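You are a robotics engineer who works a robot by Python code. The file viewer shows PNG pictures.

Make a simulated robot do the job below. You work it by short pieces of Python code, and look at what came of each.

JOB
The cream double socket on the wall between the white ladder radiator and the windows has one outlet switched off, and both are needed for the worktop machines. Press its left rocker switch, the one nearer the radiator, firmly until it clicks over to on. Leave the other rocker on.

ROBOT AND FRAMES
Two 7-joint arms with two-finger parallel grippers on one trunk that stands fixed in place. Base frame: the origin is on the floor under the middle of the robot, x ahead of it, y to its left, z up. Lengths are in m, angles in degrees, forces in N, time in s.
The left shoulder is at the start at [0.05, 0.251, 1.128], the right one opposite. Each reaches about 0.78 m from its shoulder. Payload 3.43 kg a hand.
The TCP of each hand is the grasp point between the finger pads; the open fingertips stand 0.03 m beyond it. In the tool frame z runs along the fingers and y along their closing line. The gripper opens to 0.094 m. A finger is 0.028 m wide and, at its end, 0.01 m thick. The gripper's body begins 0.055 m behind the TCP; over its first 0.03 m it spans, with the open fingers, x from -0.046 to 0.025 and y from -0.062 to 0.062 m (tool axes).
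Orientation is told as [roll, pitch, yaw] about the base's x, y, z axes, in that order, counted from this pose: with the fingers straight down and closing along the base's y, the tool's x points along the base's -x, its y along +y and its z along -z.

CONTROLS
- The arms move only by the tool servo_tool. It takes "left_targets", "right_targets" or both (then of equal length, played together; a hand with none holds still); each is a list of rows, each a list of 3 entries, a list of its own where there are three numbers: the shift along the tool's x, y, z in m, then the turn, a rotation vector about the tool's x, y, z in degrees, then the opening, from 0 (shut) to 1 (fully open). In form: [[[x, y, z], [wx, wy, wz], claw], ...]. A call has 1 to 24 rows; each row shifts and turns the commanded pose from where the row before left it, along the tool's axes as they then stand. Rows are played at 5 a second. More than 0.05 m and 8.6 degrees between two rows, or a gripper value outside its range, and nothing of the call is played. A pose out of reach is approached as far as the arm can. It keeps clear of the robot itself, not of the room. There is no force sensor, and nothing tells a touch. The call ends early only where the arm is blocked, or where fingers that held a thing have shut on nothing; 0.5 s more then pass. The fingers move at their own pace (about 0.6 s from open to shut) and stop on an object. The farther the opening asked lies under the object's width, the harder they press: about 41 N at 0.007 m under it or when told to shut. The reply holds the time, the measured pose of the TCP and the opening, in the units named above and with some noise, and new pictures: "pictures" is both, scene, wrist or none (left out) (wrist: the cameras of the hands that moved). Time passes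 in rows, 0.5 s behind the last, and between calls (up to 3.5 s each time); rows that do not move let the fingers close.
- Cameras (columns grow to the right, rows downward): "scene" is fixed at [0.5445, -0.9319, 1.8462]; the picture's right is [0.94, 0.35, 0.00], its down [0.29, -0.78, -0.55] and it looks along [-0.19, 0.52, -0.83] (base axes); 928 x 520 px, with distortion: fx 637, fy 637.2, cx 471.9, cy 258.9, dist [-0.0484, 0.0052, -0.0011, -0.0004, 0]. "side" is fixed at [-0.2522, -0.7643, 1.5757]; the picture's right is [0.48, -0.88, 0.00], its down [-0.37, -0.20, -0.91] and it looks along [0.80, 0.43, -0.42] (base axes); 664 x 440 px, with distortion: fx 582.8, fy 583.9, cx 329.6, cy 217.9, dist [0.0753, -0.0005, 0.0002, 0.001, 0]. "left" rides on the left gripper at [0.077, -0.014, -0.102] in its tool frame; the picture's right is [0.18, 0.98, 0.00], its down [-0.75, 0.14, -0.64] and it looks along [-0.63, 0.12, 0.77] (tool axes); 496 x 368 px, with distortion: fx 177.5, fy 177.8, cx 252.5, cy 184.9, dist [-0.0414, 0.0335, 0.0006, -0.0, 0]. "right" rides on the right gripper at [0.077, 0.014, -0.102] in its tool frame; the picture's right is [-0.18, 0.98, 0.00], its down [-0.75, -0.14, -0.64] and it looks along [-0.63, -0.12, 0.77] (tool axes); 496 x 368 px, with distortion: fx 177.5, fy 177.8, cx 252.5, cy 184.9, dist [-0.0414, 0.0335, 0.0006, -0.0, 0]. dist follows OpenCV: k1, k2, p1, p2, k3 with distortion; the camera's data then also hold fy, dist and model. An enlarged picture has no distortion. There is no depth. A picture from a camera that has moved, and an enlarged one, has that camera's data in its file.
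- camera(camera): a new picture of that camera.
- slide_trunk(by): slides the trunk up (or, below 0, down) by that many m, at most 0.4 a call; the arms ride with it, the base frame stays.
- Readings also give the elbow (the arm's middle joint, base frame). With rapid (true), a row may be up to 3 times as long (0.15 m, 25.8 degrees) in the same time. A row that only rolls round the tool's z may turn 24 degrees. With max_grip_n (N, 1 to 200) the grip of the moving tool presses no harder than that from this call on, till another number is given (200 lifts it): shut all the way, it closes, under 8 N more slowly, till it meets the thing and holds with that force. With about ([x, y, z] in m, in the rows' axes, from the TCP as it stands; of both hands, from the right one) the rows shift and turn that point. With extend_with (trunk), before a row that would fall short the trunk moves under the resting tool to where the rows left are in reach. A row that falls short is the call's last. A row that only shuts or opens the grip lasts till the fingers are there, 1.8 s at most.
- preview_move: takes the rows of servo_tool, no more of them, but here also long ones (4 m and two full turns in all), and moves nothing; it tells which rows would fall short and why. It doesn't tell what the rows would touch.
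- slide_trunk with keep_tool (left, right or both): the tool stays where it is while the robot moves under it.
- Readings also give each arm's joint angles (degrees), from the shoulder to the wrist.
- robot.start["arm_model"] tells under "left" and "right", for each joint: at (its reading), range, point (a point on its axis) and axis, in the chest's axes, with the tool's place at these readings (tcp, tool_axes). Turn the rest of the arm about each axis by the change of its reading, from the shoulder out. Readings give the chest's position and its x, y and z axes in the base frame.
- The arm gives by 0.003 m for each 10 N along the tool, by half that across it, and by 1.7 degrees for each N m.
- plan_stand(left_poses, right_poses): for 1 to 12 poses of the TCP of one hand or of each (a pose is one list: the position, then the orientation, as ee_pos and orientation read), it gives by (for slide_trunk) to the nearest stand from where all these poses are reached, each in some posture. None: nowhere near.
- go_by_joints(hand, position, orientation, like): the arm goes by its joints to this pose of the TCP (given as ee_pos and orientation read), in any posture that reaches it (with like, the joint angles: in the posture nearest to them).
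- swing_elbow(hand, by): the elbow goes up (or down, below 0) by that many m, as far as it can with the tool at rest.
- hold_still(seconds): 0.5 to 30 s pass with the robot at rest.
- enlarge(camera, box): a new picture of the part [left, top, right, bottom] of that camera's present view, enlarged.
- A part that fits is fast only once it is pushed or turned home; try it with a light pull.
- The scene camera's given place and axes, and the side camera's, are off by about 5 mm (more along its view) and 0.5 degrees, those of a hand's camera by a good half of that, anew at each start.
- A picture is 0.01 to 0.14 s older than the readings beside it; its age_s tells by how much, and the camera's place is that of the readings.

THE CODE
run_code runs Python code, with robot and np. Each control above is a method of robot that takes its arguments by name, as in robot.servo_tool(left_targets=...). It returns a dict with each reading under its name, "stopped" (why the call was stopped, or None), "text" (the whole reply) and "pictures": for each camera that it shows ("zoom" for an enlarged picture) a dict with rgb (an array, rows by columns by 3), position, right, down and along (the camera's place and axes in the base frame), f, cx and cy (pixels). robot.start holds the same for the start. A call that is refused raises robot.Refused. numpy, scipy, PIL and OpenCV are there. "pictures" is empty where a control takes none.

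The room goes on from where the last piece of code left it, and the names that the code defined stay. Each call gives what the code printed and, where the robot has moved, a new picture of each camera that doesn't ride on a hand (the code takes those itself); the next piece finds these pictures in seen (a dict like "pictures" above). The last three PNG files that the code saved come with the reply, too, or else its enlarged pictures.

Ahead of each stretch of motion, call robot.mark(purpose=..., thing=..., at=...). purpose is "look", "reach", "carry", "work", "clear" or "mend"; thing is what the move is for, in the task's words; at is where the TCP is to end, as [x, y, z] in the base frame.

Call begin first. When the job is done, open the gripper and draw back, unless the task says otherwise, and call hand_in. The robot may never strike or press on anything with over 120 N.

Request:
begin()

```text
The code runs in /workdir/runs/start0.
time: 0.0
left_ee_pos: [0.3418, -0.0021, 1.3335]
left_orientation: [-0.2, -0.1, 0.1]
left_gripper_width: 0.0942
left_joint angles: [152.0, -5.7, -109.4, 46.8, -27.2, 115.2, -123.5]
left_elbow: [0.1925, 0.2012, 1.385]
right_ee_pos: [0.2607, -0.3381, 1.3077]
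right_orientation: [0.0, -0.2, -0.1]
right_gripper_width: 0.0942
right_joint angles: [9.9, 139.4, 28.3, 92.2, -32.3, 115.2, -154.7]
right_elbow: [0.0259, -0.4394, 1.3593]
trunk travel left (down, up): [-0.343, 0.089]
chest position: [-0.0013, -0.0003, 1.1277]
chest axes: [[1.0, 0.0, 0.0], [0.0, 1.0, 0.0], [0.0, 0.0, 1.0]]
at 0 s; pictures: scene, side
```

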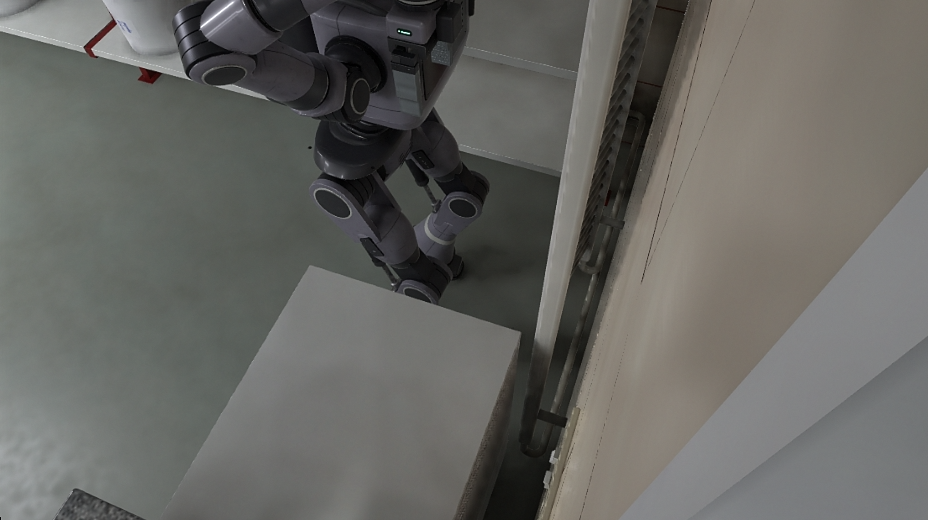

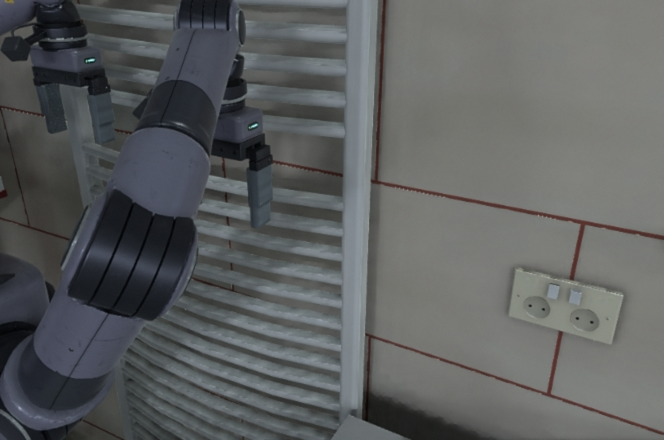

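```python
print(robot.start.keys())
print(robot.start['arm_model'])
from PIL import Image
a=robot.enlarge(camera='side',box=[500,250,640,360]); za=a['pictures']['zoom']
b=robot.enlarge(camera='scene',box=[500,400,620,520]); zb=b['pictures']['zoom']
for z in (za,zb): print({k:(v if k!='rgb' else v.shape) for k,v in z.items()})
Image.fromarray(za['rgb']).save('za.png');Image.fromarray(zb['rgb']).save('zb.png')
c=robot.camera(camera='right'); Image.fromarray(c['pictures']['right']['rgb']).save('r.png')
print({k:(v if k!='rgb' else v.shape) for k,v in c['pictures']['right'].items()})
```

```text
dict_keys(['stopped', 'text', 'time', 'left_ee_pos', 'left_orientation', 'left_gripper_width', 'left_joint angles', 'left_elbow', 'right_ee_pos', 'right_orientation', 'right_gripper_width', 'right_joint angles', 'right_elbow', 'trunk travel left (down, up)', 'chest position', 'chest axes', 'pictures', 'arm_model'])
{'left': {'at': [152.04, -5.72, -109.4, 46.82, -27.15, 115.16, -123.54], 'range': [[-66.0, 170.0], [-23.0, 147.0], [-147.0, 147.0], [2.0, 144.0], [-164.0, 164.0], [-115.0, 115.0], [-172.0, 172.0]], 'point': [[0.05, 0.1867, 0.0], [0.05, 0.2511, 0.0], [0.0916, 0.2422, 0.0785], [0.1938, 0.2027, 0.2568], [0.2434, 0.1447, 0.3122], [0.3415, -0.0027, 0.3959], [0.3415, -0.0028, 0.3409]], 'axis': [[0.0, -1.0, 0.0], [-0.8833, 0.0, 0.4688], [-0.4665, 0.0997, -0.8789], [0.8487, 0.3305, -0.413], [-0.501, 0.7526, -0.4273], [0.8325, 0.554, -0.0004], [-0.001, 0.0022, 1.0]], 'slides': [False, False, False, False, False, False, False], 'tcp': [0.3417, -0.0031, 0.2059], 'tool_axes': [[-1.0, -0.0018, -0.001], [-0.0018, 1.0, -0.0022], [0.001, -0.0022, -1.0]]}, 'right': {'at': [9.9, 139.35, 28.31, 92.23, -32.3, 115.16, -154.74], 'range': [[-66.0, 170.0], [-23.0, 147.0], [-147.0, 147.0], [2.0,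 144.0], [-164.0, 164.0], [-115.0, 115.0], [-172.0, 172.0]], 'point': [[0.05, -0.1867, 0.0], [0.05, -0.2511, 0.0], [0.0384, -0.3093, 0.0667], [0.0275, -0.4378, 0.2315], [0.1009, -0.4151, 0.2861], [0.2613, -0.3397, 0.3696], [0.2613, -0.3397, 0.3146]], 'axis': [[0.0, -1.0, 0.0], [-0.9851, 0.0, -0.1719], [-0.1304, -0.6514, 0.7474], [-0.5658, 0.668, 0.4834], [0.8186, 0.3849, 0.4263], [-0.4255, 0.9049, 0.0001], [0.001, 0.0006, -1.0]], 'slides': [False, False, False, False, False, False, False], 'tcp': [0.2615, -0.3396, 0.1796], 'tool_axes': [[-1.0, 0.0012, -0.001], [0.0012, 1.0, 0.0006], [0.001, 0.0006, -1.0]]}}
{'position': array([-0.2522, -0.7643,  1.5757]), 'right': array([ 0.4777, -0.8786,  0.    ]), 'down': array([-0.3727, -0.2026, -0.9056]), 'along': array([ 0.7956,  0.4326, -0.4242]), 'f': 2358.4, 'cx': -623.2, 'cy': -126.9, 'age_s': 0.036, 'rgb': (441, 664, 3)}
{'position': array([ 0.5445, -0.9319,  1.8462]), 'right': array([0.9383, 0.3459, 0.    ]), 'down': array([ 0.2887, -0.7832, -0.5506]), 'along': array([-0.1904,  0.5166, -0.8348]), 'f': 2687.6, 'cx': 88.1, 'cy': -597.1, 'age_s': 0.017, 'rgb': (518, 928, 3)}
{'position': array([ 0.1854, -0.3257,  1.4089]), 'right': array([0.1833, 0.9831, 0.0018]), 'down': array([ 0.7522, -0.1415,  0.6435]), 'along': array([ 0.6329, -0.1165, -0.7654]), 'f': 177.5, 'cx': 252.5, 'cy': 184.9, 'fy': 177.8, 'dist': array([-0.0414,  0.0335,  0.0006, -0.    ,  0.    ]), 'model': 'radial', 'age_s': 0.037, 'rgb': (368, 496, 3)}
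at 0 s; pictures: za.png, zb.png, r.png
```

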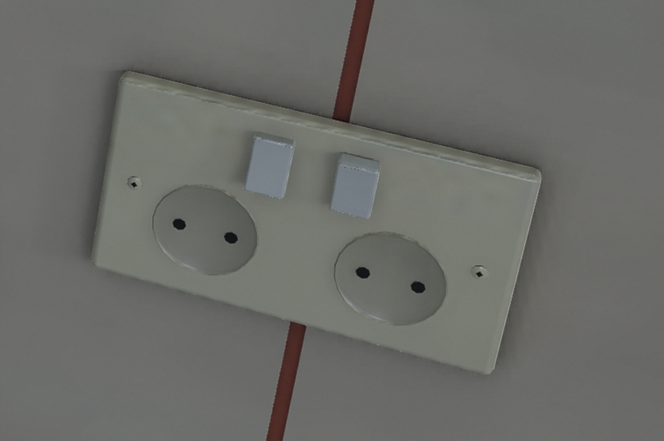

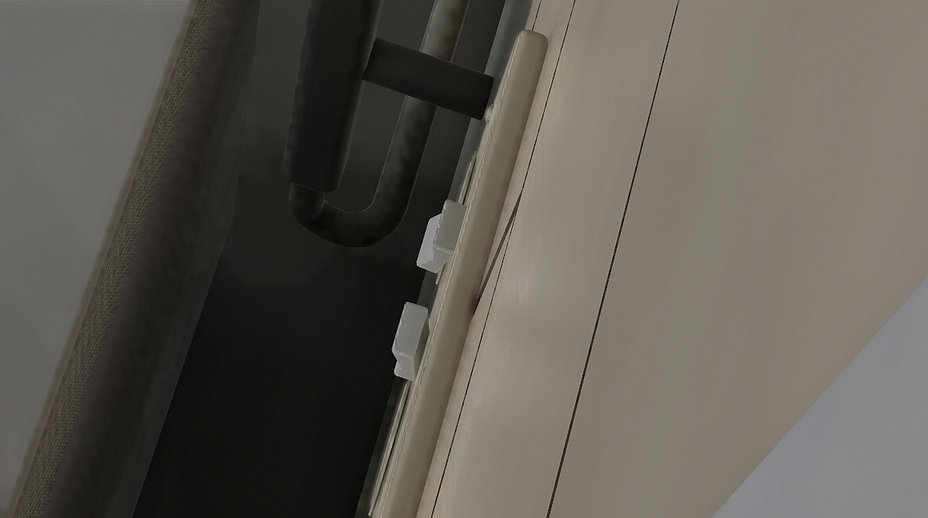

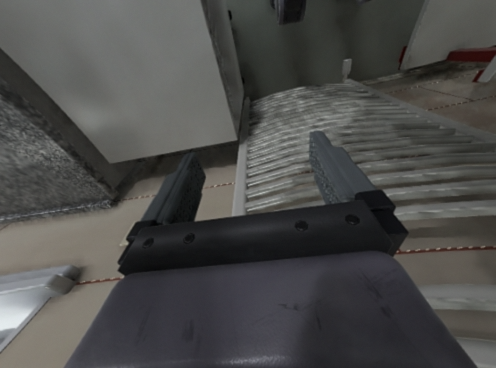

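```python
a2=robot.enlarge(camera='side',box=[535,275,595,315]); za2=a2['pictures']['zoom']
b2=robot.enlarge(camera='scene',box=[520,440,590,495]); zb2=b2['pictures']['zoom']
for z in (za2,zb2): print({k:(v if k!='rgb' else v.shape) for k,v in z.items()})
Image.fromarray(za2['rgb']).save('za.png');Image.fromarray(zb2['rgb']).save('zb.png')
```

```text
{'position': array([-0.2522, -0.7643,  1.5757]), 'right': array([ 0.4777, -0.8786,  0.    ]), 'down': array([-0.3727, -0.2026, -0.9056]), 'along': array([ 0.7956,  0.4326, -0.4242]), 'f': 6463.1, 'cx': -2239.5, 'cy': -621.5, 'age_s': 0.036, 'rgb': (441, 664, 3)}
{'position': array([ 0.5445, -0.9319,  1.8462]), 'right': array([0.9383, 0.3459, 0.    ]), 'down': array([ 0.2887, -0.7832, -0.5506]), 'along': array([-0.1904,  0.5166, -0.8348]), 'f': 5861.3, 'cx': -307.1, 'cy': -1674.7, 'age_s': 0.017, 'rgb': (518, 928, 3)}
at 0 s; pictures: za.png, zb.png
```

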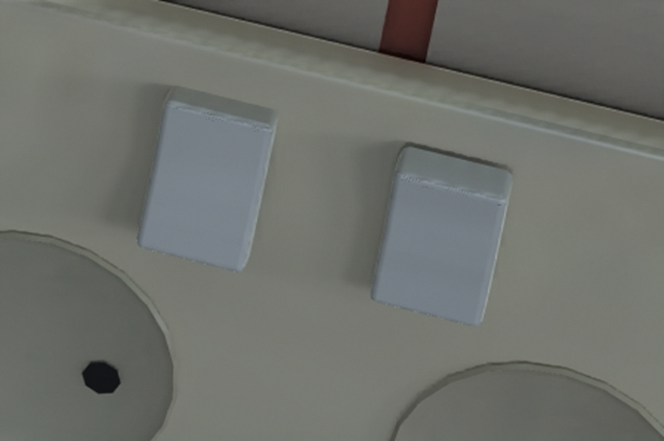

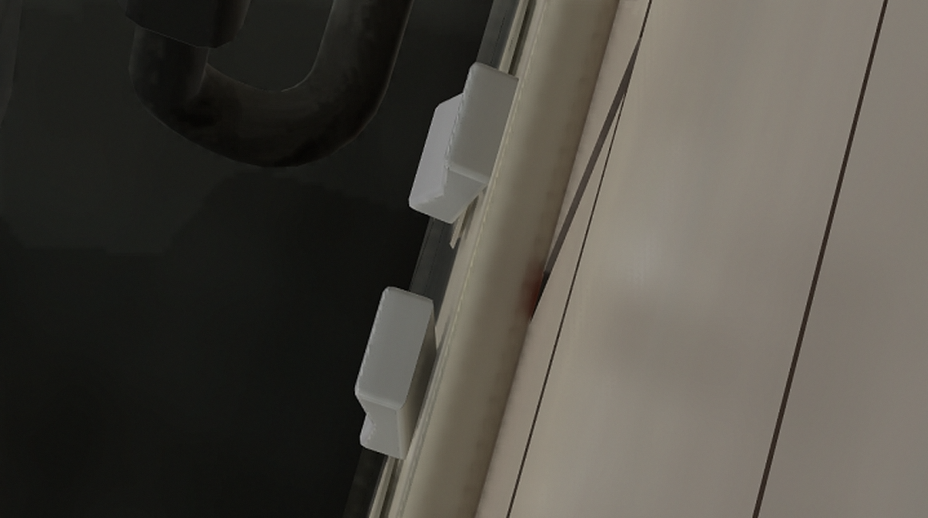

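```python
import cv2
def ray(c,u,v):
    if 'dist' in c and c['dist'] is not None:
        K=np.array([[c['f'],0,c['cx']],[0,c.get('fy',c['f']),c['cy']],[0,0,1]])
        x,y=cv2.undistortPoints(np.array([[[u,v]]],float),K,np.array(c['dist'],float))[0,0]
    else:
        x,y=(u-c['cx'])/c['f'],(v-c['cy'])/c['f']
    d=c['along']+x*c['right']+y*c['down']
    return np.array(c['position']),d/np.linalg.norm(d)
def tri(*rs):
    A=np.zeros((3,3));b=np.zeros(3)
    for p,d in rs:
        M=np.eye(3)-np.outer(d,d);A+=M;b+=M@p
    x=np.linalg.solve(A,b)
    return x,[np.linalg.norm(np.cross(x-p,d)) for p,d in rs]
np.set_printoptions(precision=4,suppress=True)
pts={'L tl':((168,103),(472,66)),'L tr':((274,127),(447,166)),'L bl':((138,246),(437,106)),'L br':((243,271),(410,206)),
'R tl':((398,177),(386,289)),'R tr':((505,203),(356,395)),'R br':((480,325),(360,443))}
for k,(s,c) in pts.items(): print(k,*tri(ray(za2,*s),ray(zb2,*c)))
print('plate tl',tri(ray(za,123,76),ray(zb,521,33)))
sc=robot.start['pictures']['scene'];sd=robot.start['pictures']['side']
print('worktop corner',tri(ray(sc,521,333),ray(sd,349,415)))
```

```text
L tl [ 0.5591 -0.6918  1.1182] [np.float64(0.0005602781680412974), np.float64(0.0005602781680410481)]
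L tr [ 0.5596 -0.7051  1.1182] [np.float64(0.0008569636273680256), np.float64(0.0008569636273680845)]
L bl [ 0.5567 -0.6914  1.0968] [np.float64(0.000735292362314025), np.float64(0.0007352923623140413)]
L br [ 0.557  -0.7049  1.0969] [np.float64(0.0008663998823937171), np.float64(0.000866399882393693)]
R tl [ 0.5568 -0.7215  1.1168] [np.float64(0.000801713765786613), np.float64(0.0008017137657864788)]
R tr [ 0.5569 -0.7349  1.1167] [np.float64(0.0008210056604206576), np.float64(0.0008210056604207159)]
R br [ 0.5594 -0.7348  1.0963] [np.float64(0.0009141758131190325), np.float64(0.0009141758131188763)]
plate tl (array([ 0.5657, -0.6417,  1.1267]), [np.float64(5.803088360869096e-05), np.float64(5.803088360873942e-05)])
worktop corner (array([ 0.4494, -0.4215,  0.8324]), [np.float64(0.0004811014529132051), np.float64(0.0004811014529130928)])
at 0 s; pictures: none, as the robot has not moved
```

```python
from scipy.spatial.transform import Rotation as Rot, Slerp
R0=np.diag([-1.,1,-1])
def Rof(o): return Rot.from_euler('xyz',o,degrees=True).as_matrix()@R0
def proj(c,P):
    d=np.array(P)-c['position'];x=d@c['right']/(d@c['along']);y=d@c['down']/(d@c['along'])
    if 'dist' in c:
        k1,k2,p1,p2,k3=c['dist'];r2=x*x+y*y;s=1+k1*r2+k2*r2*r2
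        x,y=x*s+2*p1*x*y+p2*(r2+2*x*x),y*s+p1*(r2+2*y*y)+2*p2*x*y
    return np.array([c['cx']+c['f']*x,c['cy']+c.get('fy',c['f'])*y])
def rows_from(p,R,poses):
    out=[]
    for q,S,g in poses:
        out.append([list(map(float,R.T@(q-p))),list(map(float,Rot.from_matrix(R.T@S).as_rotvec(degrees=True))),float(g)])
        p,R=q,S
    return out
p0=np.array(robot.start['right_ee_pos']);Rs=Rof(robot.start['right_orientation'])
def path(p0,Rs,p1,R1,n,g0,g1):
    sl=Slerp([0,1],Rot.from_matrix([Rs,R1]))
    w=np.minimum(np.minimum(np.arange(1,n+1),np.arange(n,0,-1)),3.);s=np.minimum(np.cumsum(w)/w.sum(),1)
    return [(p0+(p1-p0)*t,sl(t).as_matrix(),g0+(g1-g0)*min(1,t*1.6)) for t in s]
for o in ([0,-90,0],[0,-85,0],[0,-80,0]):
    rows=rows_from(p0,Rs,path(p0,Rs,np.array([0.49,-0.697,1.092]),Rof(o),15,1,0))
    print(o,robot.preview_move(right_targets=rows)['text'])
zf=robot.enlarge(camera='side',box=[200,140,320,240])['pictures']['zoom']
im=zf['rgb'].copy()
for sx in(-.014,.014):
  for sy in (-.047,-.057):
    u=proj(zf,p0+Rs@[sx,sy,.03]);cv2.circle(im,tuple(int(t) for t in u),2,(255,0,0),-1)
Image.fromarray(im).save('f.png')
zl=robot.enlarge(camera='side',box=[15,60,140,150])['pictures']['zoom']
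im=zl['rgb'].copy()
pl=np.array(robot.start['left_ee_pos']);Rl=Rof(robot.start['left_orientation'])
for sx in(-.014,.014):
  for sy in (-.047,-.057,.047,.057):
    u=proj(zl,pl+Rl@[sx,sy,.03]);cv2.circle(im,tuple(int(t) for t in u),2,(255,0,0),-1)
Image.fromarray(im).save('f2.png')
# radiator upright (vertical line): intersect in plan
def plan_int(r1,r2):
    t=np.linalg.solve(np.c_[r1[1][:2],-r2[1][:2]],(r2[0]-r1[0])[:2]);return r1[0][:2]+t[0]*r1[1][:2]
print('upright',plan_int(ray(sc,580,170),ray(sd,358,200)))
```

```text
[0, -90, 0] right hand would fall short: row 9, 10, 11, 12, 13, 14, 15 (row 9: joint 7 at its end (1 is at the shoulder); short by 0.036 m and 7.0 degrees; another posture of the arm reaches the last pose; with extend_with the robot looks for a place from which the rows are in reach)
[0, -85, 0] right hand would fall short: row 9, 10, 11, 12, 13, 14, 15 (row 9: joint 7 at its end (1 is at the shoulder); short by 0.036 m and 6.0 degrees; another posture of the arm reaches the last pose; with extend_with the robot looks for a place from which the rows are in reach)
[0, -80, 0] right hand would fall short: row 9, 10, 11, 12, 13, 14, 15 (row 9: joint 7 at its end (1 is at the shoulder); short by 0.036 m and 6.0 degrees; another posture of the arm reaches the last pose; with extend_with the robot looks for a place from which the rows are in reach)
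upright [ 0.4903 -0.4102]
at 0 s; pictures: scene, side, f.png, f2.png
```

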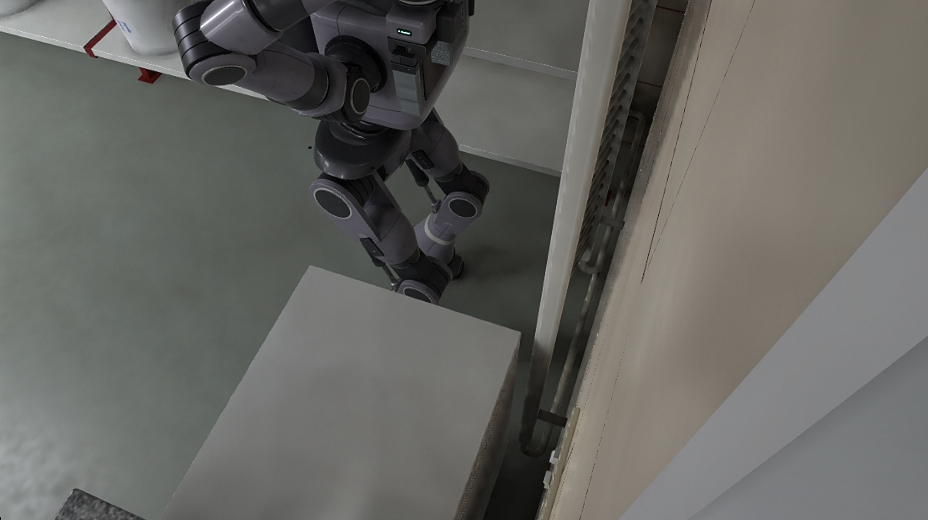

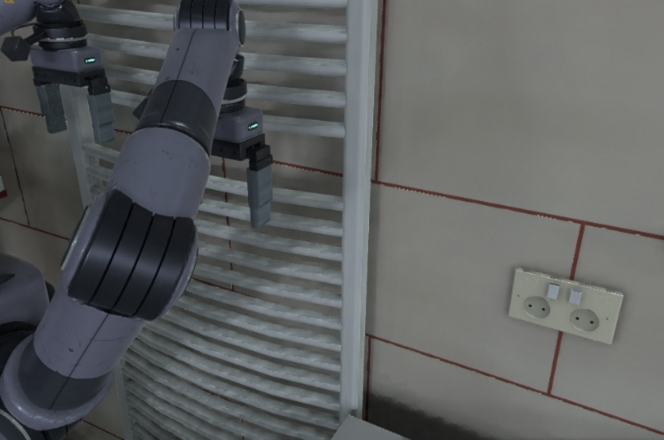

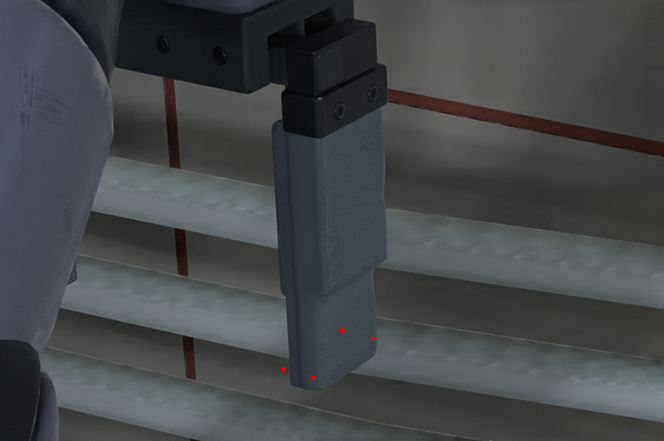

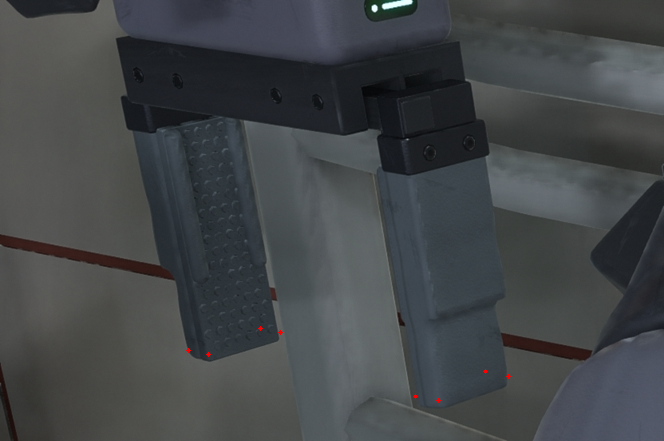

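```python
for roll in (-90,90,179,-179):
    R1=Rof([0,-90,0])@Rot.from_euler('z',roll,degrees=True).as_matrix()
    n=18 if abs(roll)==90 else 24
    rows=rows_from(p0,Rs,path(p0,Rs,np.array([0.49,-0.697,1.096]),R1,n,1,0))
    print(roll,R1[:,0],robot.preview_move(right_targets=rows))
```

```text
-90 [-0. -1. -0.] {'stopped': None, 'text': 'right hand would fall short: row 6, 7, 8, 9, 10, 11, 12, 13, 14, 15, 16, 17, 18 (row 6: joint 6, 7 at its end (1 is at the shoulder); short by 0.022 m and 6.0 degrees; another posture of the arm reaches the last pose; with extend_with the robot looks for a place from which the rows are in reach)', 'right hand would fall short': 'row 6, 7, 8, 9, 10, 11, 12, 13, 14, 15, 16, 17, 18 (row 6: joint 6, 7 at its end (1 is at the shoulder); short by 0.022 m and 6.0 degrees; another posture of the arm reaches the last pose; with extend_with the robot looks for a place from which the rows are in reach)', 'pictures': {}}
90 [-0.  1. -0.] {'stopped': None, 'text': 'right hand would fall short: row 18 (row 18: joint 3, 7 at its end (1 is at the shoulder); short by 0.007 m and 1.0 degrees; another posture of the arm reaches the last pose; with extend_with the robot looks for a place from which the rows are in reach)', 'right hand would fall short': 'row 18 (row 18: joint 3, 7 at its end (1 is at the shoulder); short by 0.007 m and 1.0 degrees; another posture of the arm reaches the last pose; with extend_with the robot looks for a place from which the rows are in reach)', 'pictures': {}}
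179 [0.     0.0175 0.9998] {'stopped': None, 'text': 'every row is in reach', 'every row is in reach': '', 'pictures': {}}
-179 [ 0.     -0.0175  0.9998] {'stopped': None, 'text': 'right hand would fall short: row 4, 5, 6, 7, 8, 9, 10, 11, 12, 13, 14, 15, 16, 17, 18, 20, 23, 24 (row 4: joint 6, 7 at its end (1 is at the shoulder); short by 0.007 m and 2.0 degrees; another posture of the arm reaches the last pose; with extend_with the robot looks for a place from which the rows are in reach)', 'right hand would fall short': 'row 4, 5, 6, 7, 8, 9, 10, 11, 12, 13, 14, 15, 16, 17, 18, 20, 23, 24 (row 4: joint 6, 7 at its end (1 is at the shoulder); short by 0.007 m and 2.0 degrees; another posture of the arm reaches the last pose; with extend_with the robot looks for a place from which the rows are in reach)', 'pictures': {}}
at 0 s; pictures: scene, side
```

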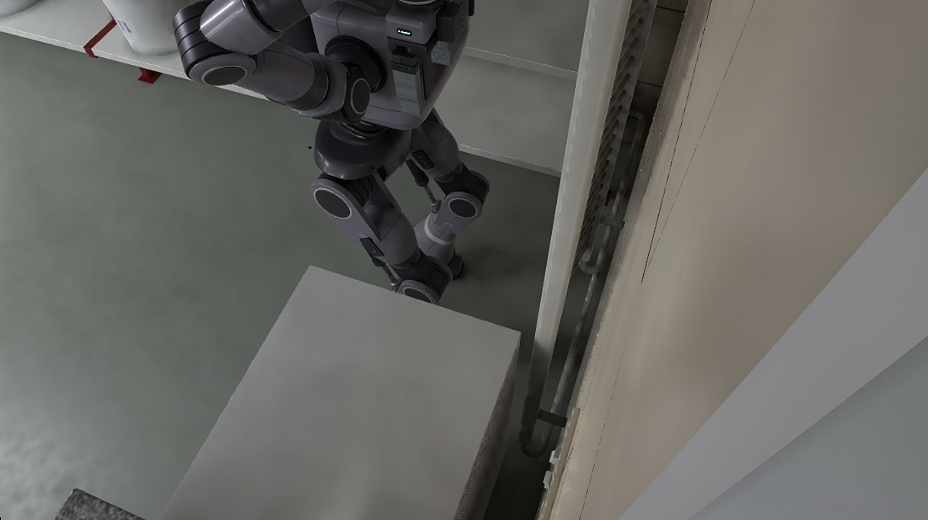

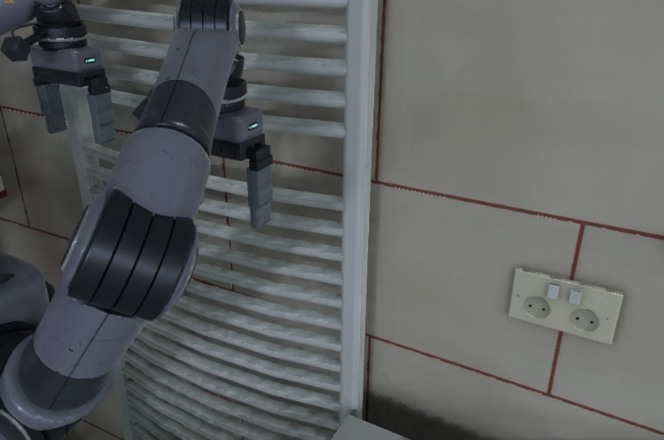

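```python
def path2(p0,Rs,p1,pitch,roll,n):
    w=np.minimum(np.minimum(np.arange(1,n+1),np.arange(n,0,-1)),1.6);s=np.minimum(np.cumsum(w)/w.sum(),1)
    sl=Slerp([0,1],Rot.from_matrix([Rs,Rof([0,pitch,0])@Rot.from_euler('z',roll,degrees=True).as_matrix()]))
    return [(p0+(p1-p0)*t,sl(t).as_matrix(),max(0,1-t*1.6)) for t in s]
P=path2(p0,Rs,np.array([0.49,-0.697,1.093]),-86,179.5,22)
for q,S,g in P[::3]: print(q,'wrist',q-0.19*S[:,2],'cam',q+S@[.077,.014,-.102],round(g,2))
rows=rows_from(p0,Rs,P)
print(max(np.linalg.norm(r[1]) for r in rows))
ext=rows_from(p0,Rs,P+[(P[-1][0]+[0.025,0,-0.005],P[-1][1],0),(P[-1][0]+[0.055,0,-0.005],P[-1][1],0)])
print(robot.preview_move(right_targets=ext)['text'])
```

```text
[ 0.2674 -0.3487  1.3014] wrist [ 0.2663 -0.3606  1.491 ] cam [ 0.191  -0.3358  1.4039] 0.95
[ 0.2998 -0.3993  1.2711] wrist [ 0.2856 -0.4652  1.4487] cam [ 0.2262 -0.3937  1.3763] 0.73
[ 0.3322 -0.45    1.2408] wrist [ 0.2894 -0.557   1.3918] cam [ 0.2589 -0.4527  1.3464] 0.5
[ 0.3646 -0.5007  1.2105] wrist [ 0.283  -0.6281  1.3254] cam [ 0.289  -0.511   1.3139] 0.28
[ 0.3969 -0.5513  1.1801] wrist [ 0.2741 -0.6746  1.2564] cam [ 0.3168 -0.5673  1.2794] 0.05
[ 0.4293 -0.602   1.1498] wrist [ 0.2705 -0.6972  1.1923] cam [ 0.3434 -0.6204  1.2437] 0
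[ 0.4617 -0.6527  1.1195] wrist [ 0.2791 -0.7015  1.1396] cam [ 0.3698 -0.6699  1.2078] 0
[ 0.49  -0.697  1.093] wrist [ 0.3005 -0.697   1.1063] cam [ 0.3936 -0.7103  1.177 ] 0
8.449915917788937
every row is in reach
at 0 s; pictures: scene, side
```

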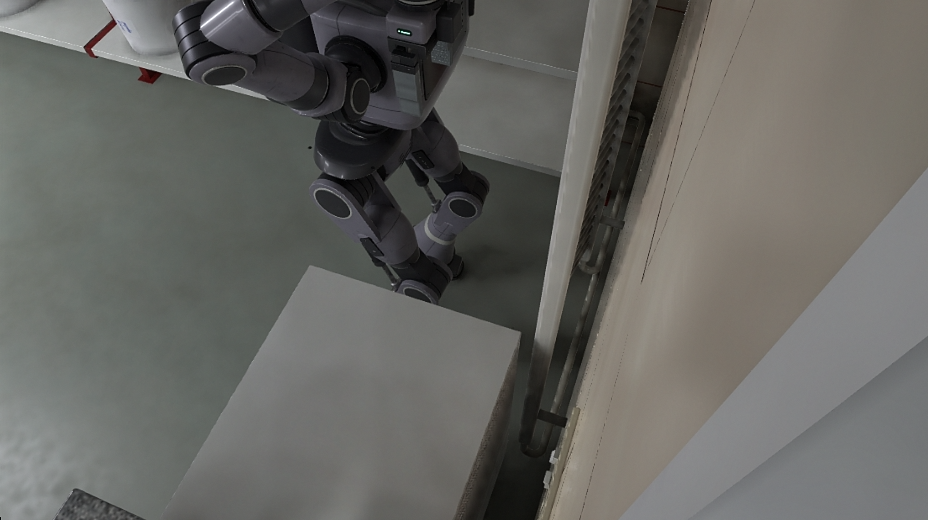

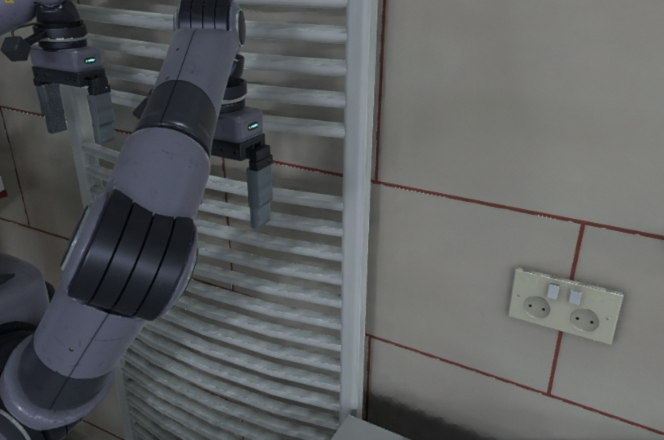

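```python
P=path2(p0,Rs,np.array([0.497,-0.697,1.093]),-86,179.5,22)
robot.mark(purpose='reach',thing='left rocker switch of the double socket',at=[0.497,-0.697,1.093])
r=robot.servo_tool(right_targets=rows_from(p0,Rs,P),pictures='wrist')
print(r['text'])
pc,Rc=P[-1][0],P[-1][1]
h=r['pictures']['right'];Image.fromarray(h['rgb']).save('h.png')
print(proj(h,[0.557,-0.698,1.107]))
```

```text
time: 4.9
left_ee_pos: [0.3417, -0.002, 1.3336]
left_orientation: [-0.2, -0.1, 0.1]
left_gripper_width: 0.0942
left_joint angles: [152.0, -5.7, -109.4, 47.0, -27.2, 115.1, -123.5]
left_elbow: [0.1912, 0.2045, 1.3839]
right_ee_pos: [0.4972, -0.6972, 1.0921]
right_orientation: [6.5, 86.0, -173.4]
right_gripper_width: 0.0
right_joint angles: [41.8, 92.1, -49.3, 64.5, 8.0, 27.3, -96.2]
right_elbow: [0.0627, -0.5488, 1.1328]
right joints allow a turn about the tool's z of: [290.0, -70.0]
trunk travel left (down, up): [-0.343, 0.089]
chest position: [-0.0013, -0.0003, 1.128]
chest axes: [[1.0, 0.0, 0.0001], [0.0, 1.0, 0.0], [-0.0001, 0.0, 1.0]]
[247.3051 121.5061]
at 5 s; pictures: scene, side, h.png
```

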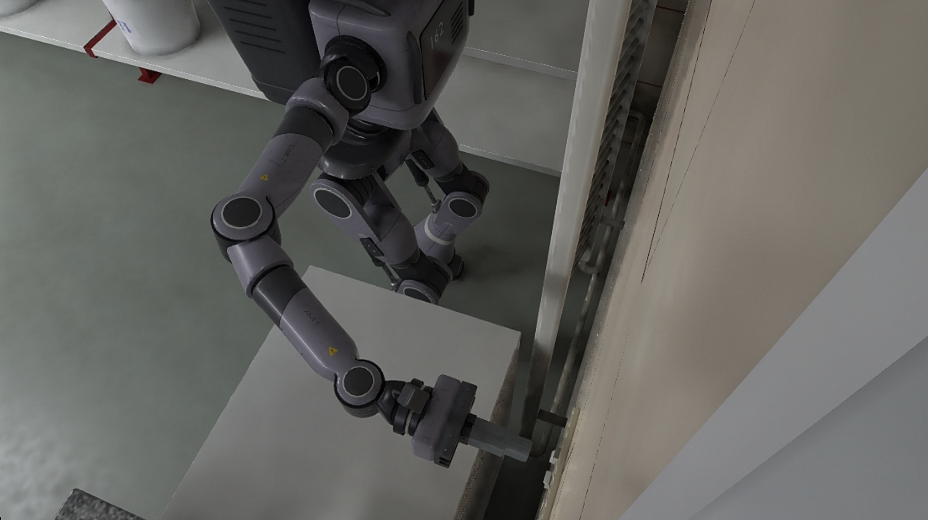

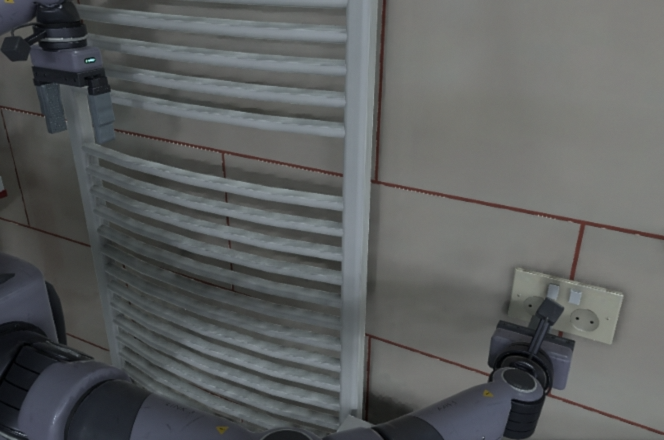

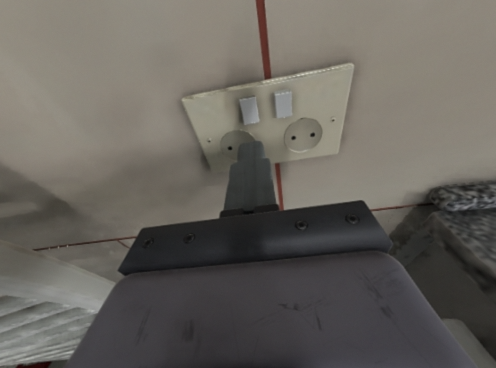

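```python
zh=robot.enlarge(camera='right',box=[215,80,315,170])['pictures']['zoom']
zs=robot.enlarge(camera='scene',box=[490,420,590,495])['pictures']['zoom']
zd=robot.enlarge(camera='side',box=[490,260,630,400])['pictures']['zoom']
pm=np.array(r['right_ee_pos']);Rm=Rof(r['right_orientation'])
for z,nm in((zh,'zh'),(zs,'zs'),(zd,'zd')):
    print({k:(v if k!='rgb' else v.shape) for k,v in z.items()})
    k=2 if nm=='zh' else 1
    im=cv2.resize(z['rgb'],None,fx=k,fy=k,interpolation=cv2.INTER_CUBIC)
    for sx in(-.014,.014):
      for sy in (-.01,.01):
        u=proj(z,pm+Rm@[sx,sy,.03]);print(nm,sx,sy,u*k);cv2.circle(im,tuple(int(t*k) for t in u),2,(255,0,0),-1)
    Image.fromarray(im).save(nm+'.png')
```

```text
{'position': array([ 0.4025, -0.7132,  1.1745]), 'right': array([-0.0108, -0.9841, -0.1769]), 'down': array([-0.6925,  0.135 , -0.7087]), 'along': array([ 0.7213,  0.1148, -0.6829]), 'f': 717.6, 'cx': 196.5, 'cy': 428.9, 'age_s': 0.024, 'rgb': (369, 496, 3)}
zh -0.014 -0.01 [308.1557 747.1328]
zh -0.014 0.01 [486.4553 719.5105]
zh 0.014 -0.01 [245.1319 519.6954]
zh 0.014 0.01 [444.93   484.7022]
{'position': array([ 0.5445, -0.9319,  1.8462]), 'right': array([0.9383, 0.3459, 0.    ]), 'down': array([ 0.2887, -0.7832, -0.5506]), 'along': array([-0.1904,  0.5166, -0.8348]), 'f': 4309.0, 'cx': -1.0, 'cy': -1093.9, 'age_s': 0.037, 'rgb': (518, 928, 3)}
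zs -0.014 -0.01 [374.7195 172.7741]
zs -0.014 0.01 [340.9948 278.276 ]
zs 0.014 -0.01 [397.4549 126.3879]
zs 0.014 0.01 [362.9765 234.5983]
{'position': array([-0.2522, -0.7643,  1.5757]), 'right': array([ 0.4777, -0.8786,  0.    ]), 'down': array([-0.3727, -0.2026, -0.9056]), 'along': array([ 0.7956,  0.4326, -0.4242]), 'f': 1857.8, 'cx': -389.0, 'cy': -131.3, 'age_s': 0.023, 'rgb': (441, 664, 3)}
zd -0.014 -0.01 [264.5366 184.2753]
zd -0.014 0.01 [309.3533 195.9303]
zd 0.014 -0.01 [273.9318 131.3696]
zd 0.014 0.01 [319.3859 142.6219]
at 5 s; pictures: zh.png, zs.png, zd.png
```

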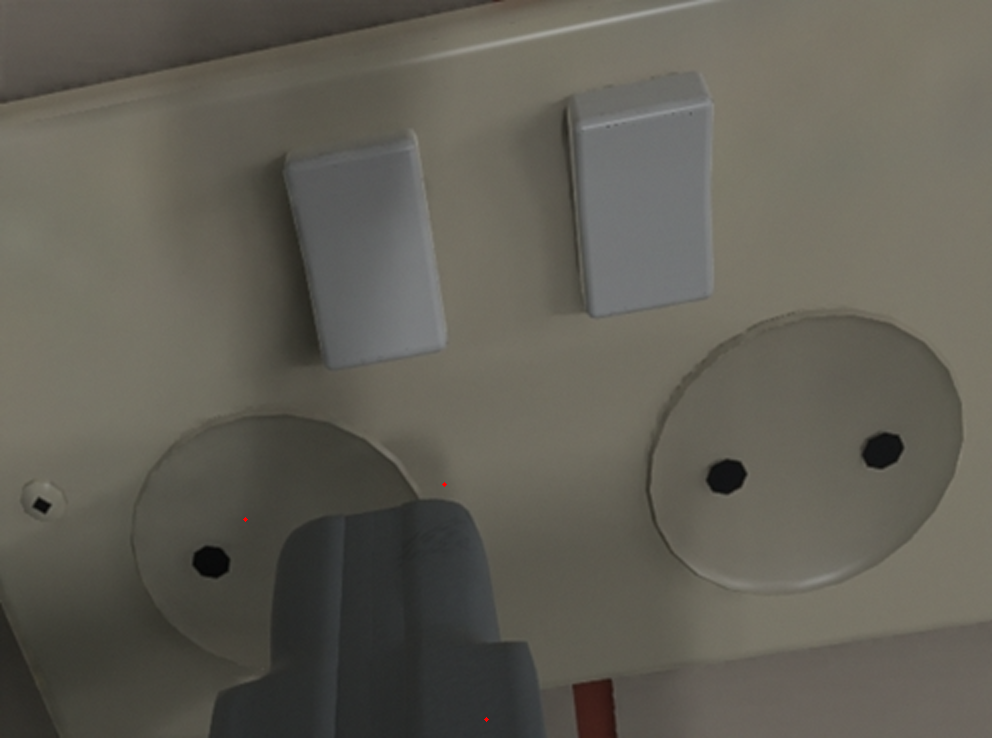

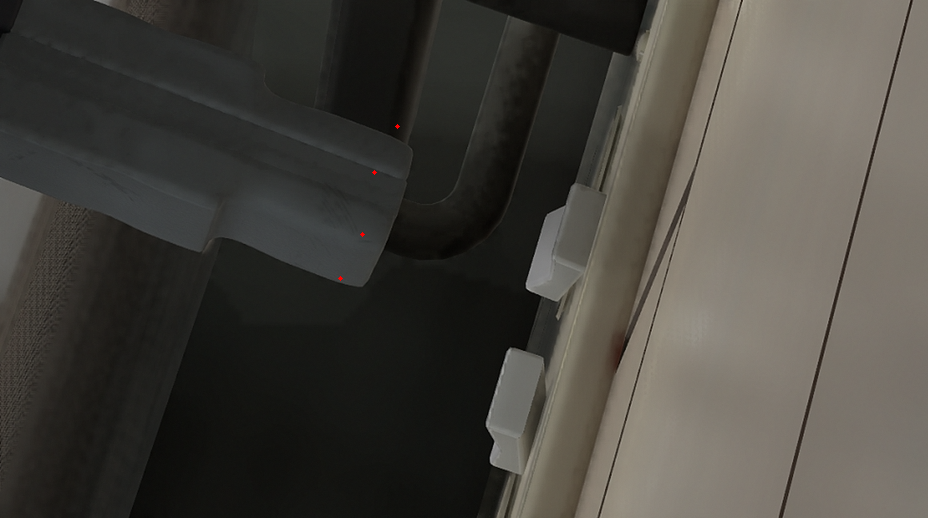

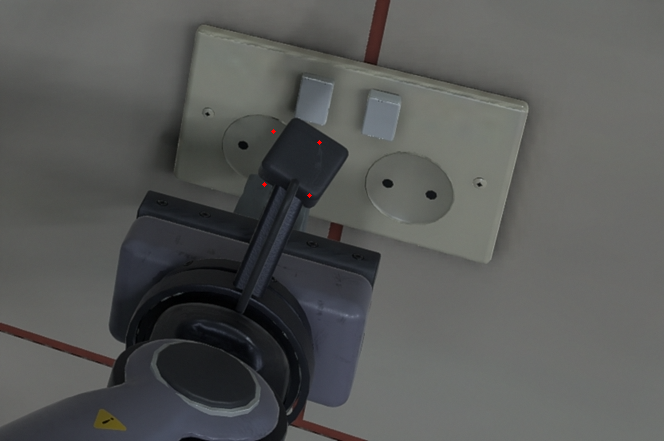

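```python
q={'seam':((343,515),(407,181)),'tipL':((287,530),(411,152)),'L tl':((287,170),(574,186)),'L tr':((416,145),(553,259)),'L bl':((327,367),(547,214)),'L br':((446,347),(526,288)),
'R tl':((578,128),(508,349)),'R tr':((713,103),(486,426)),'R br':((712,296),(490,462))}
T={}
for k,(a_,b_) in q.items():
    T[k],e=tri(ray(zh,a_[0]/2,a_[1]/2),ray(zs,*b_));print(k,T[k],np.array(e),'tool',Rm.T@(T[k]-pm))
    if k in pts: print('    hand+side',*tri(ray(zh,a_[0]/2,a_[1]/2),ray(za2,*pts[k][0])))
print('nominal tip top',pm+Rm@[.014,0,.03])
```

```text
seam [ 0.5324 -0.6953  1.1005] [0.0008 0.0008] tool [ 0.0108 -0.0017  0.0345]
tipL [ 0.5316 -0.6898  1.1002] [0.0005 0.0005] tool [ 0.0105 -0.0073  0.0338]
L tl [ 0.5593 -0.6943  1.1256] [0.0007 0.0007] tool [ 0.0377 -0.0025  0.0597]
    hand+side [ 0.5316 -0.6965  1.1338] [np.float64(0.0016794718406735413), np.float64(0.0016794718406733045)]
L tr [ 0.5594 -0.7076  1.1257] [0.001 0.001] tool [0.0377 0.0107 0.0597]
    hand+side [ 0.5293 -0.7088  1.1349] [np.float64(0.0006477777870304912), np.float64(0.0006477777870304087)]
L bl [ 0.5567 -0.694   1.1052] [0.0009 0.0009] tool [ 0.0172 -0.0029  0.0585]
    hand+side [ 0.5066 -0.6987  1.1269] [np.float64(0.0021647609702900245), np.float64(0.002164760970290189)]
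L br [ 0.5568 -0.7074  1.1051] [0.001 0.001] tool [0.017  0.0104 0.0586]
    hand+side [ 0.4986 -0.7101  1.1311] [np.float64(0.0001193871760553076), np.float64(0.00011938717605554762)]
R tl [ 0.5565 -0.724   1.1252] [0.0009 0.0009] tool [0.0369 0.0271 0.0568]
    hand+side [ 0.5265 -0.7232  1.1342] [np.float64(0.0007727756478756919), np.float64(0.0007727756478755868)]
R tr [ 0.5565 -0.7371  1.1251] [0.001 0.001] tool [0.0367 0.0403 0.0568]
    hand+side [ 0.5324 -0.7354  1.1315] [np.float64(0.001492300815642722), np.float64(0.0014923008156424364)]
R br [ 0.5591 -0.7369  1.1045] [0.0011 0.0011] tool [0.0164 0.04   0.0608]
    hand+side [ 0.5337 -0.7354  1.1134] [np.float64(0.002308097272781738), np.float64(0.0023080972727816556)]
nominal tip top [ 0.5281 -0.697   1.104 ]
at 5 s; pictures: none, as the robot has not moved
```

```python
base=pc.copy()
offs=[[0.007,-0.0015,0.005],[0.014,-0.0024,0.0083],[0.019,-0.0024,0.0083],[0.023,-0.0024,0.0083],[0.026,-0.0024,0.0083],[0.029,-0.0024,0.0083],[0.031,-0.0024,0.0083]]
P=[(base+o,Rc,0) for o in offs]
robot.mark(purpose='work',thing='left rocker switch of the double socket',at=list(map(float,P[-1][0])))
r=robot.servo_tool(right_targets=rows_from(pc,Rc,P),pictures='wrist');pc=P[-1][0]
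print(pc);print(r['text'])
def looks():
    zh=robot.enlarge(camera='right',box=[215,80,315,170])['pictures']['zoom']
    zs=robot.enlarge(camera='scene',box=[520,440,590,495])['pictures']['zoom']
    zd=robot.enlarge(camera='side',box=[535,275,595,315])['pictures']['zoom']
    for z,nm in((zh,'zh'),(zs,'zs'),(zd,'zd')): Image.fromarray(z['rgb']).save(nm+'.png')
    return zh,zs,zd
L=looks()
```

```text
[ 0.528  -0.6994  1.1013]
time: 6.5
left_ee_pos: [0.3404, -0.0024, 1.3347]
left_orientation: [-0.2, -0.1, 0.1]
left_gripper_width: 0.0942
left_joint angles: [152.0, -5.7, -109.4, 46.9, -27.2, 115.1, -123.5]
left_elbow: [0.1912, 0.2045, 1.3839]
right_ee_pos: [0.5226, -0.701, 1.0998]
right_orientation: [9.3, 85.9, -170.4]
right_gripper_width: 0.0
right_joint angles: [48.4, 84.3, -44.9, 57.2, -15.3, 29.4, -81.3]
right_elbow: [0.0905, -0.5453, 1.1077]
right joints allow a turn about the tool's z of: [260.0, -110.0]
trunk travel left (down, up): [-0.343, 0.089]
chest position: [-0.0012, 0.0003, 1.1277]
chest axes: [[1.0, -0.0001, 0.0014], [0.0001, 1.0, 0.0], [-0.0014, 0.0, 1.0]]
at 7 s; pictures: scene, side, zh.png, zs.png, zd.png
```

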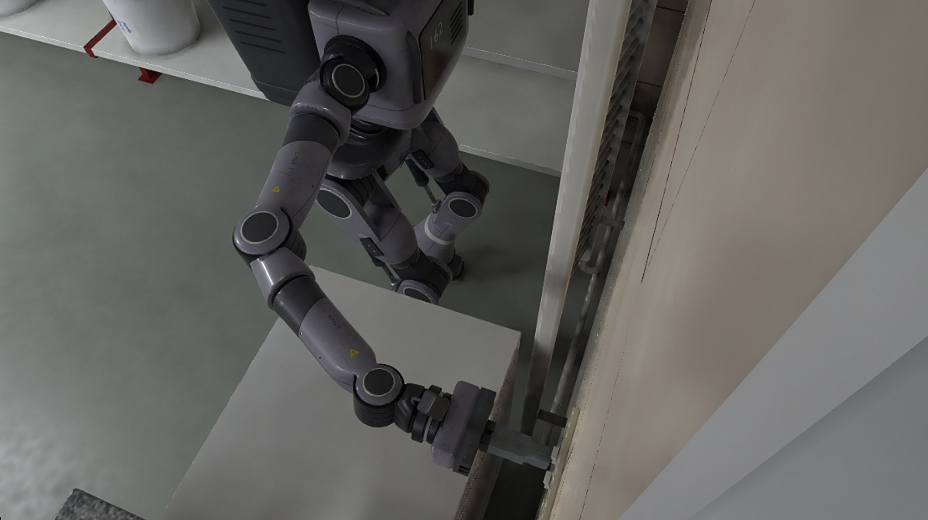

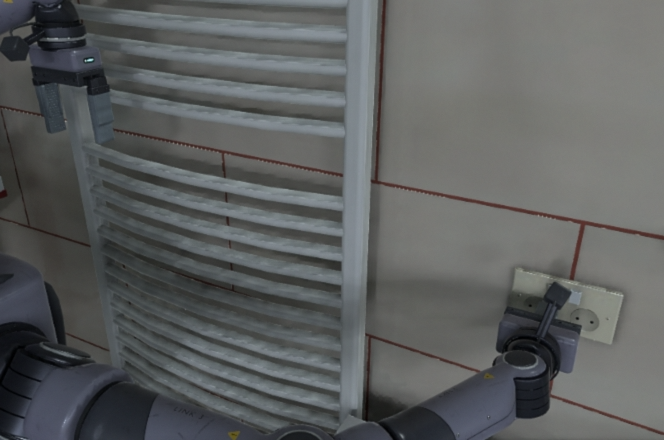

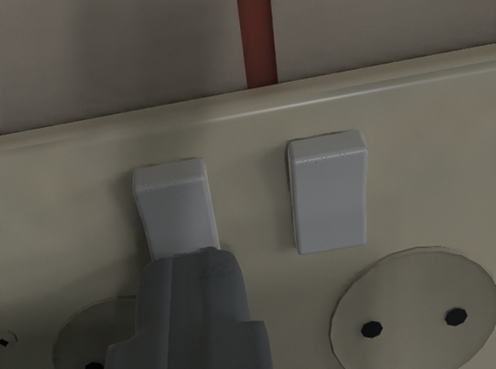

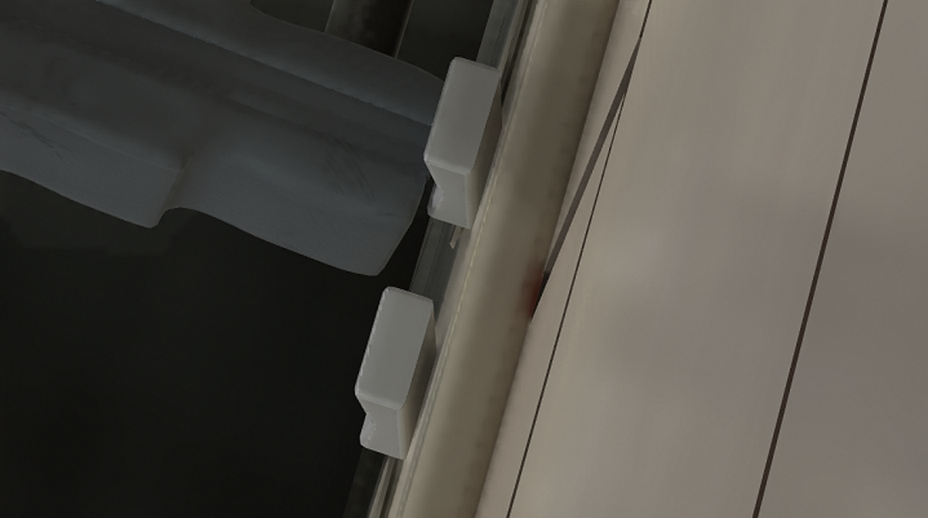

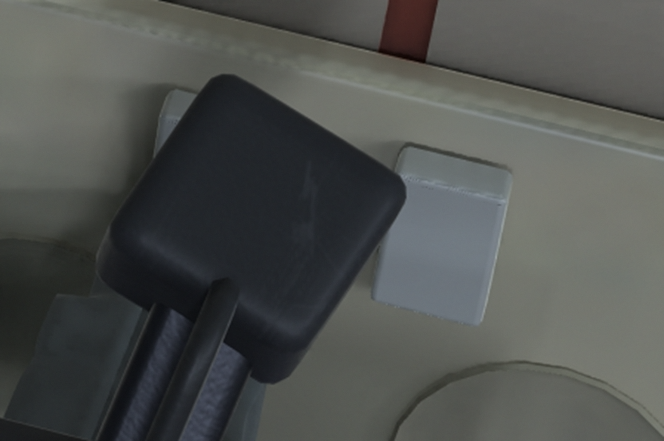

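```python
P=[(pc+[-d,0,0],Rc,g) for d,g in ((.012,0),(.032,0),(.06,.35),(.088,.7),(.108,1),(.118,1))]
robot.mark(purpose='clear',thing='left rocker switch of the double socket',at=list(map(float,P[-1][0])))
r=robot.servo_tool(right_targets=rows_from(pc,Rc,P),pictures='wrist');pc=P[-1][0]
print(r['text'])
Image.fromarray(robot.camera(camera='right')['pictures']['right']['rgb']).save('zh.png')
for cam,box,nm in (('scene',[520,440,590,495],'zs'),('side',[535,275,595,315],'zd')):
    Image.fromarray(robot.enlarge(camera=cam,box=box)['pictures']['zoom']['rgb']).save(nm+'.png')
```

```text
time: 8.1
left_ee_pos: [0.3408, -0.0031, 1.3323]
left_orientation: [-0.2, 0.0, 0.1]
left_gripper_width: 0.0942
left_joint angles: [152.0, -5.7, -109.4, 46.9, -27.2, 115.1, -123.5]
left_elbow: [0.1912, 0.2045, 1.3839]
right_ee_pos: [0.4104, -0.7009, 1.0997]
right_orientation: [6.2, 85.9, -173.7]
right_gripper_width: 0.0936
right_joint angles: [48.5, 109.4, -69.9, 77.5, 34.5, 33.6, -113.4]
right_elbow: [-0.006, -0.5364, 1.1868]
right joints allow a turn about the tool's z of: [300.0, -110.0]
trunk travel left (down, up): [-0.343, 0.089]
chest position: [-0.001, -0.0006, 1.1277]
chest axes: [[1.0, -0.0001, -0.0001], [0.0001, 1.0, 0.0001], [0.0001, -0.0001, 1.0]]
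at 8 s; pictures: scene, side, zh.png, zs.png, zd.png
```

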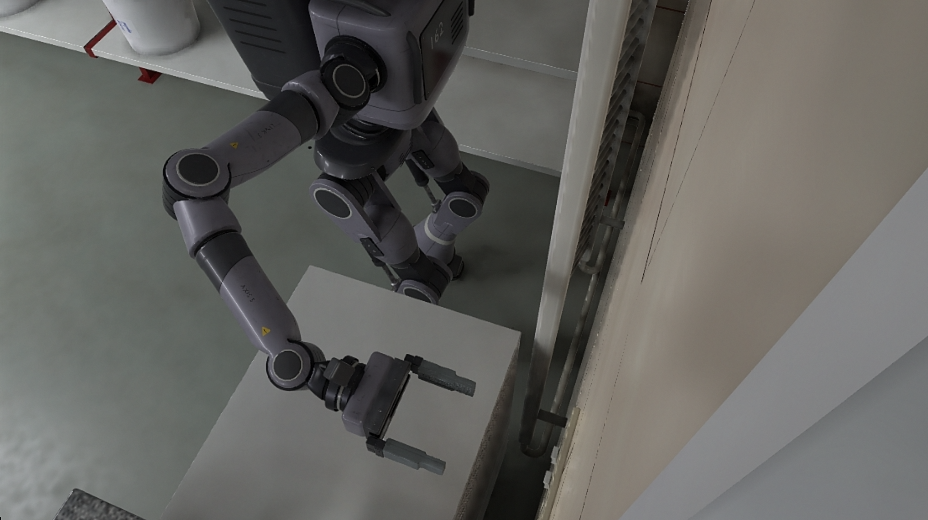

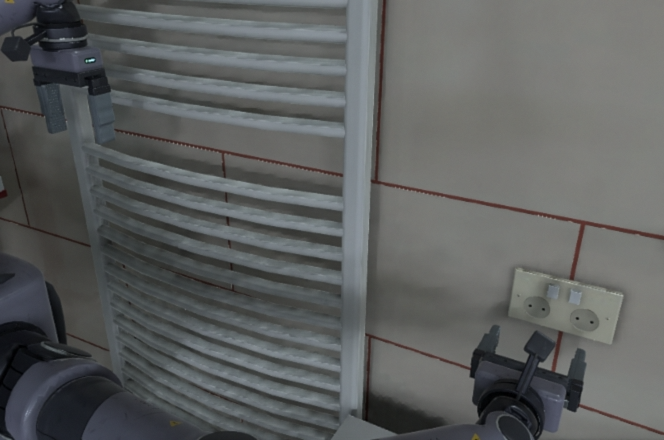

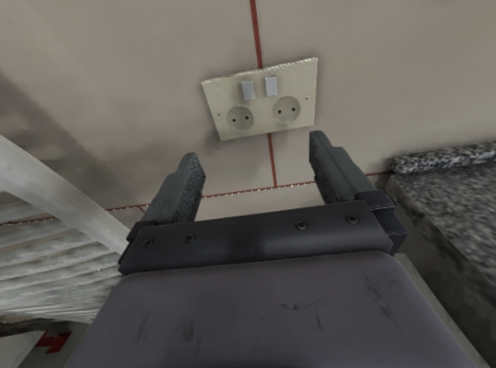

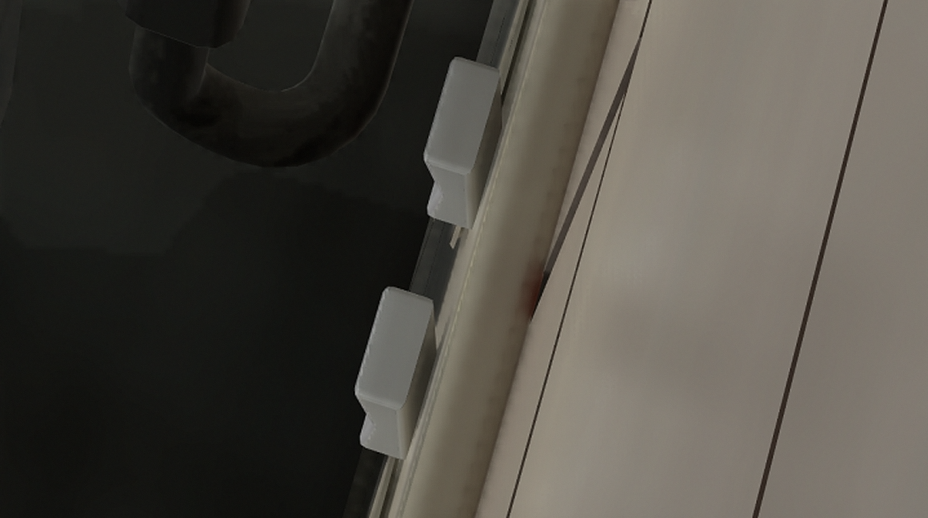

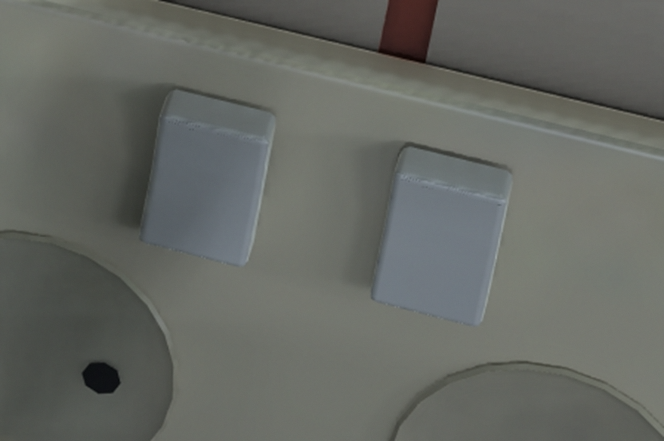

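Request:
hand_in()

```text
Handed in.
```

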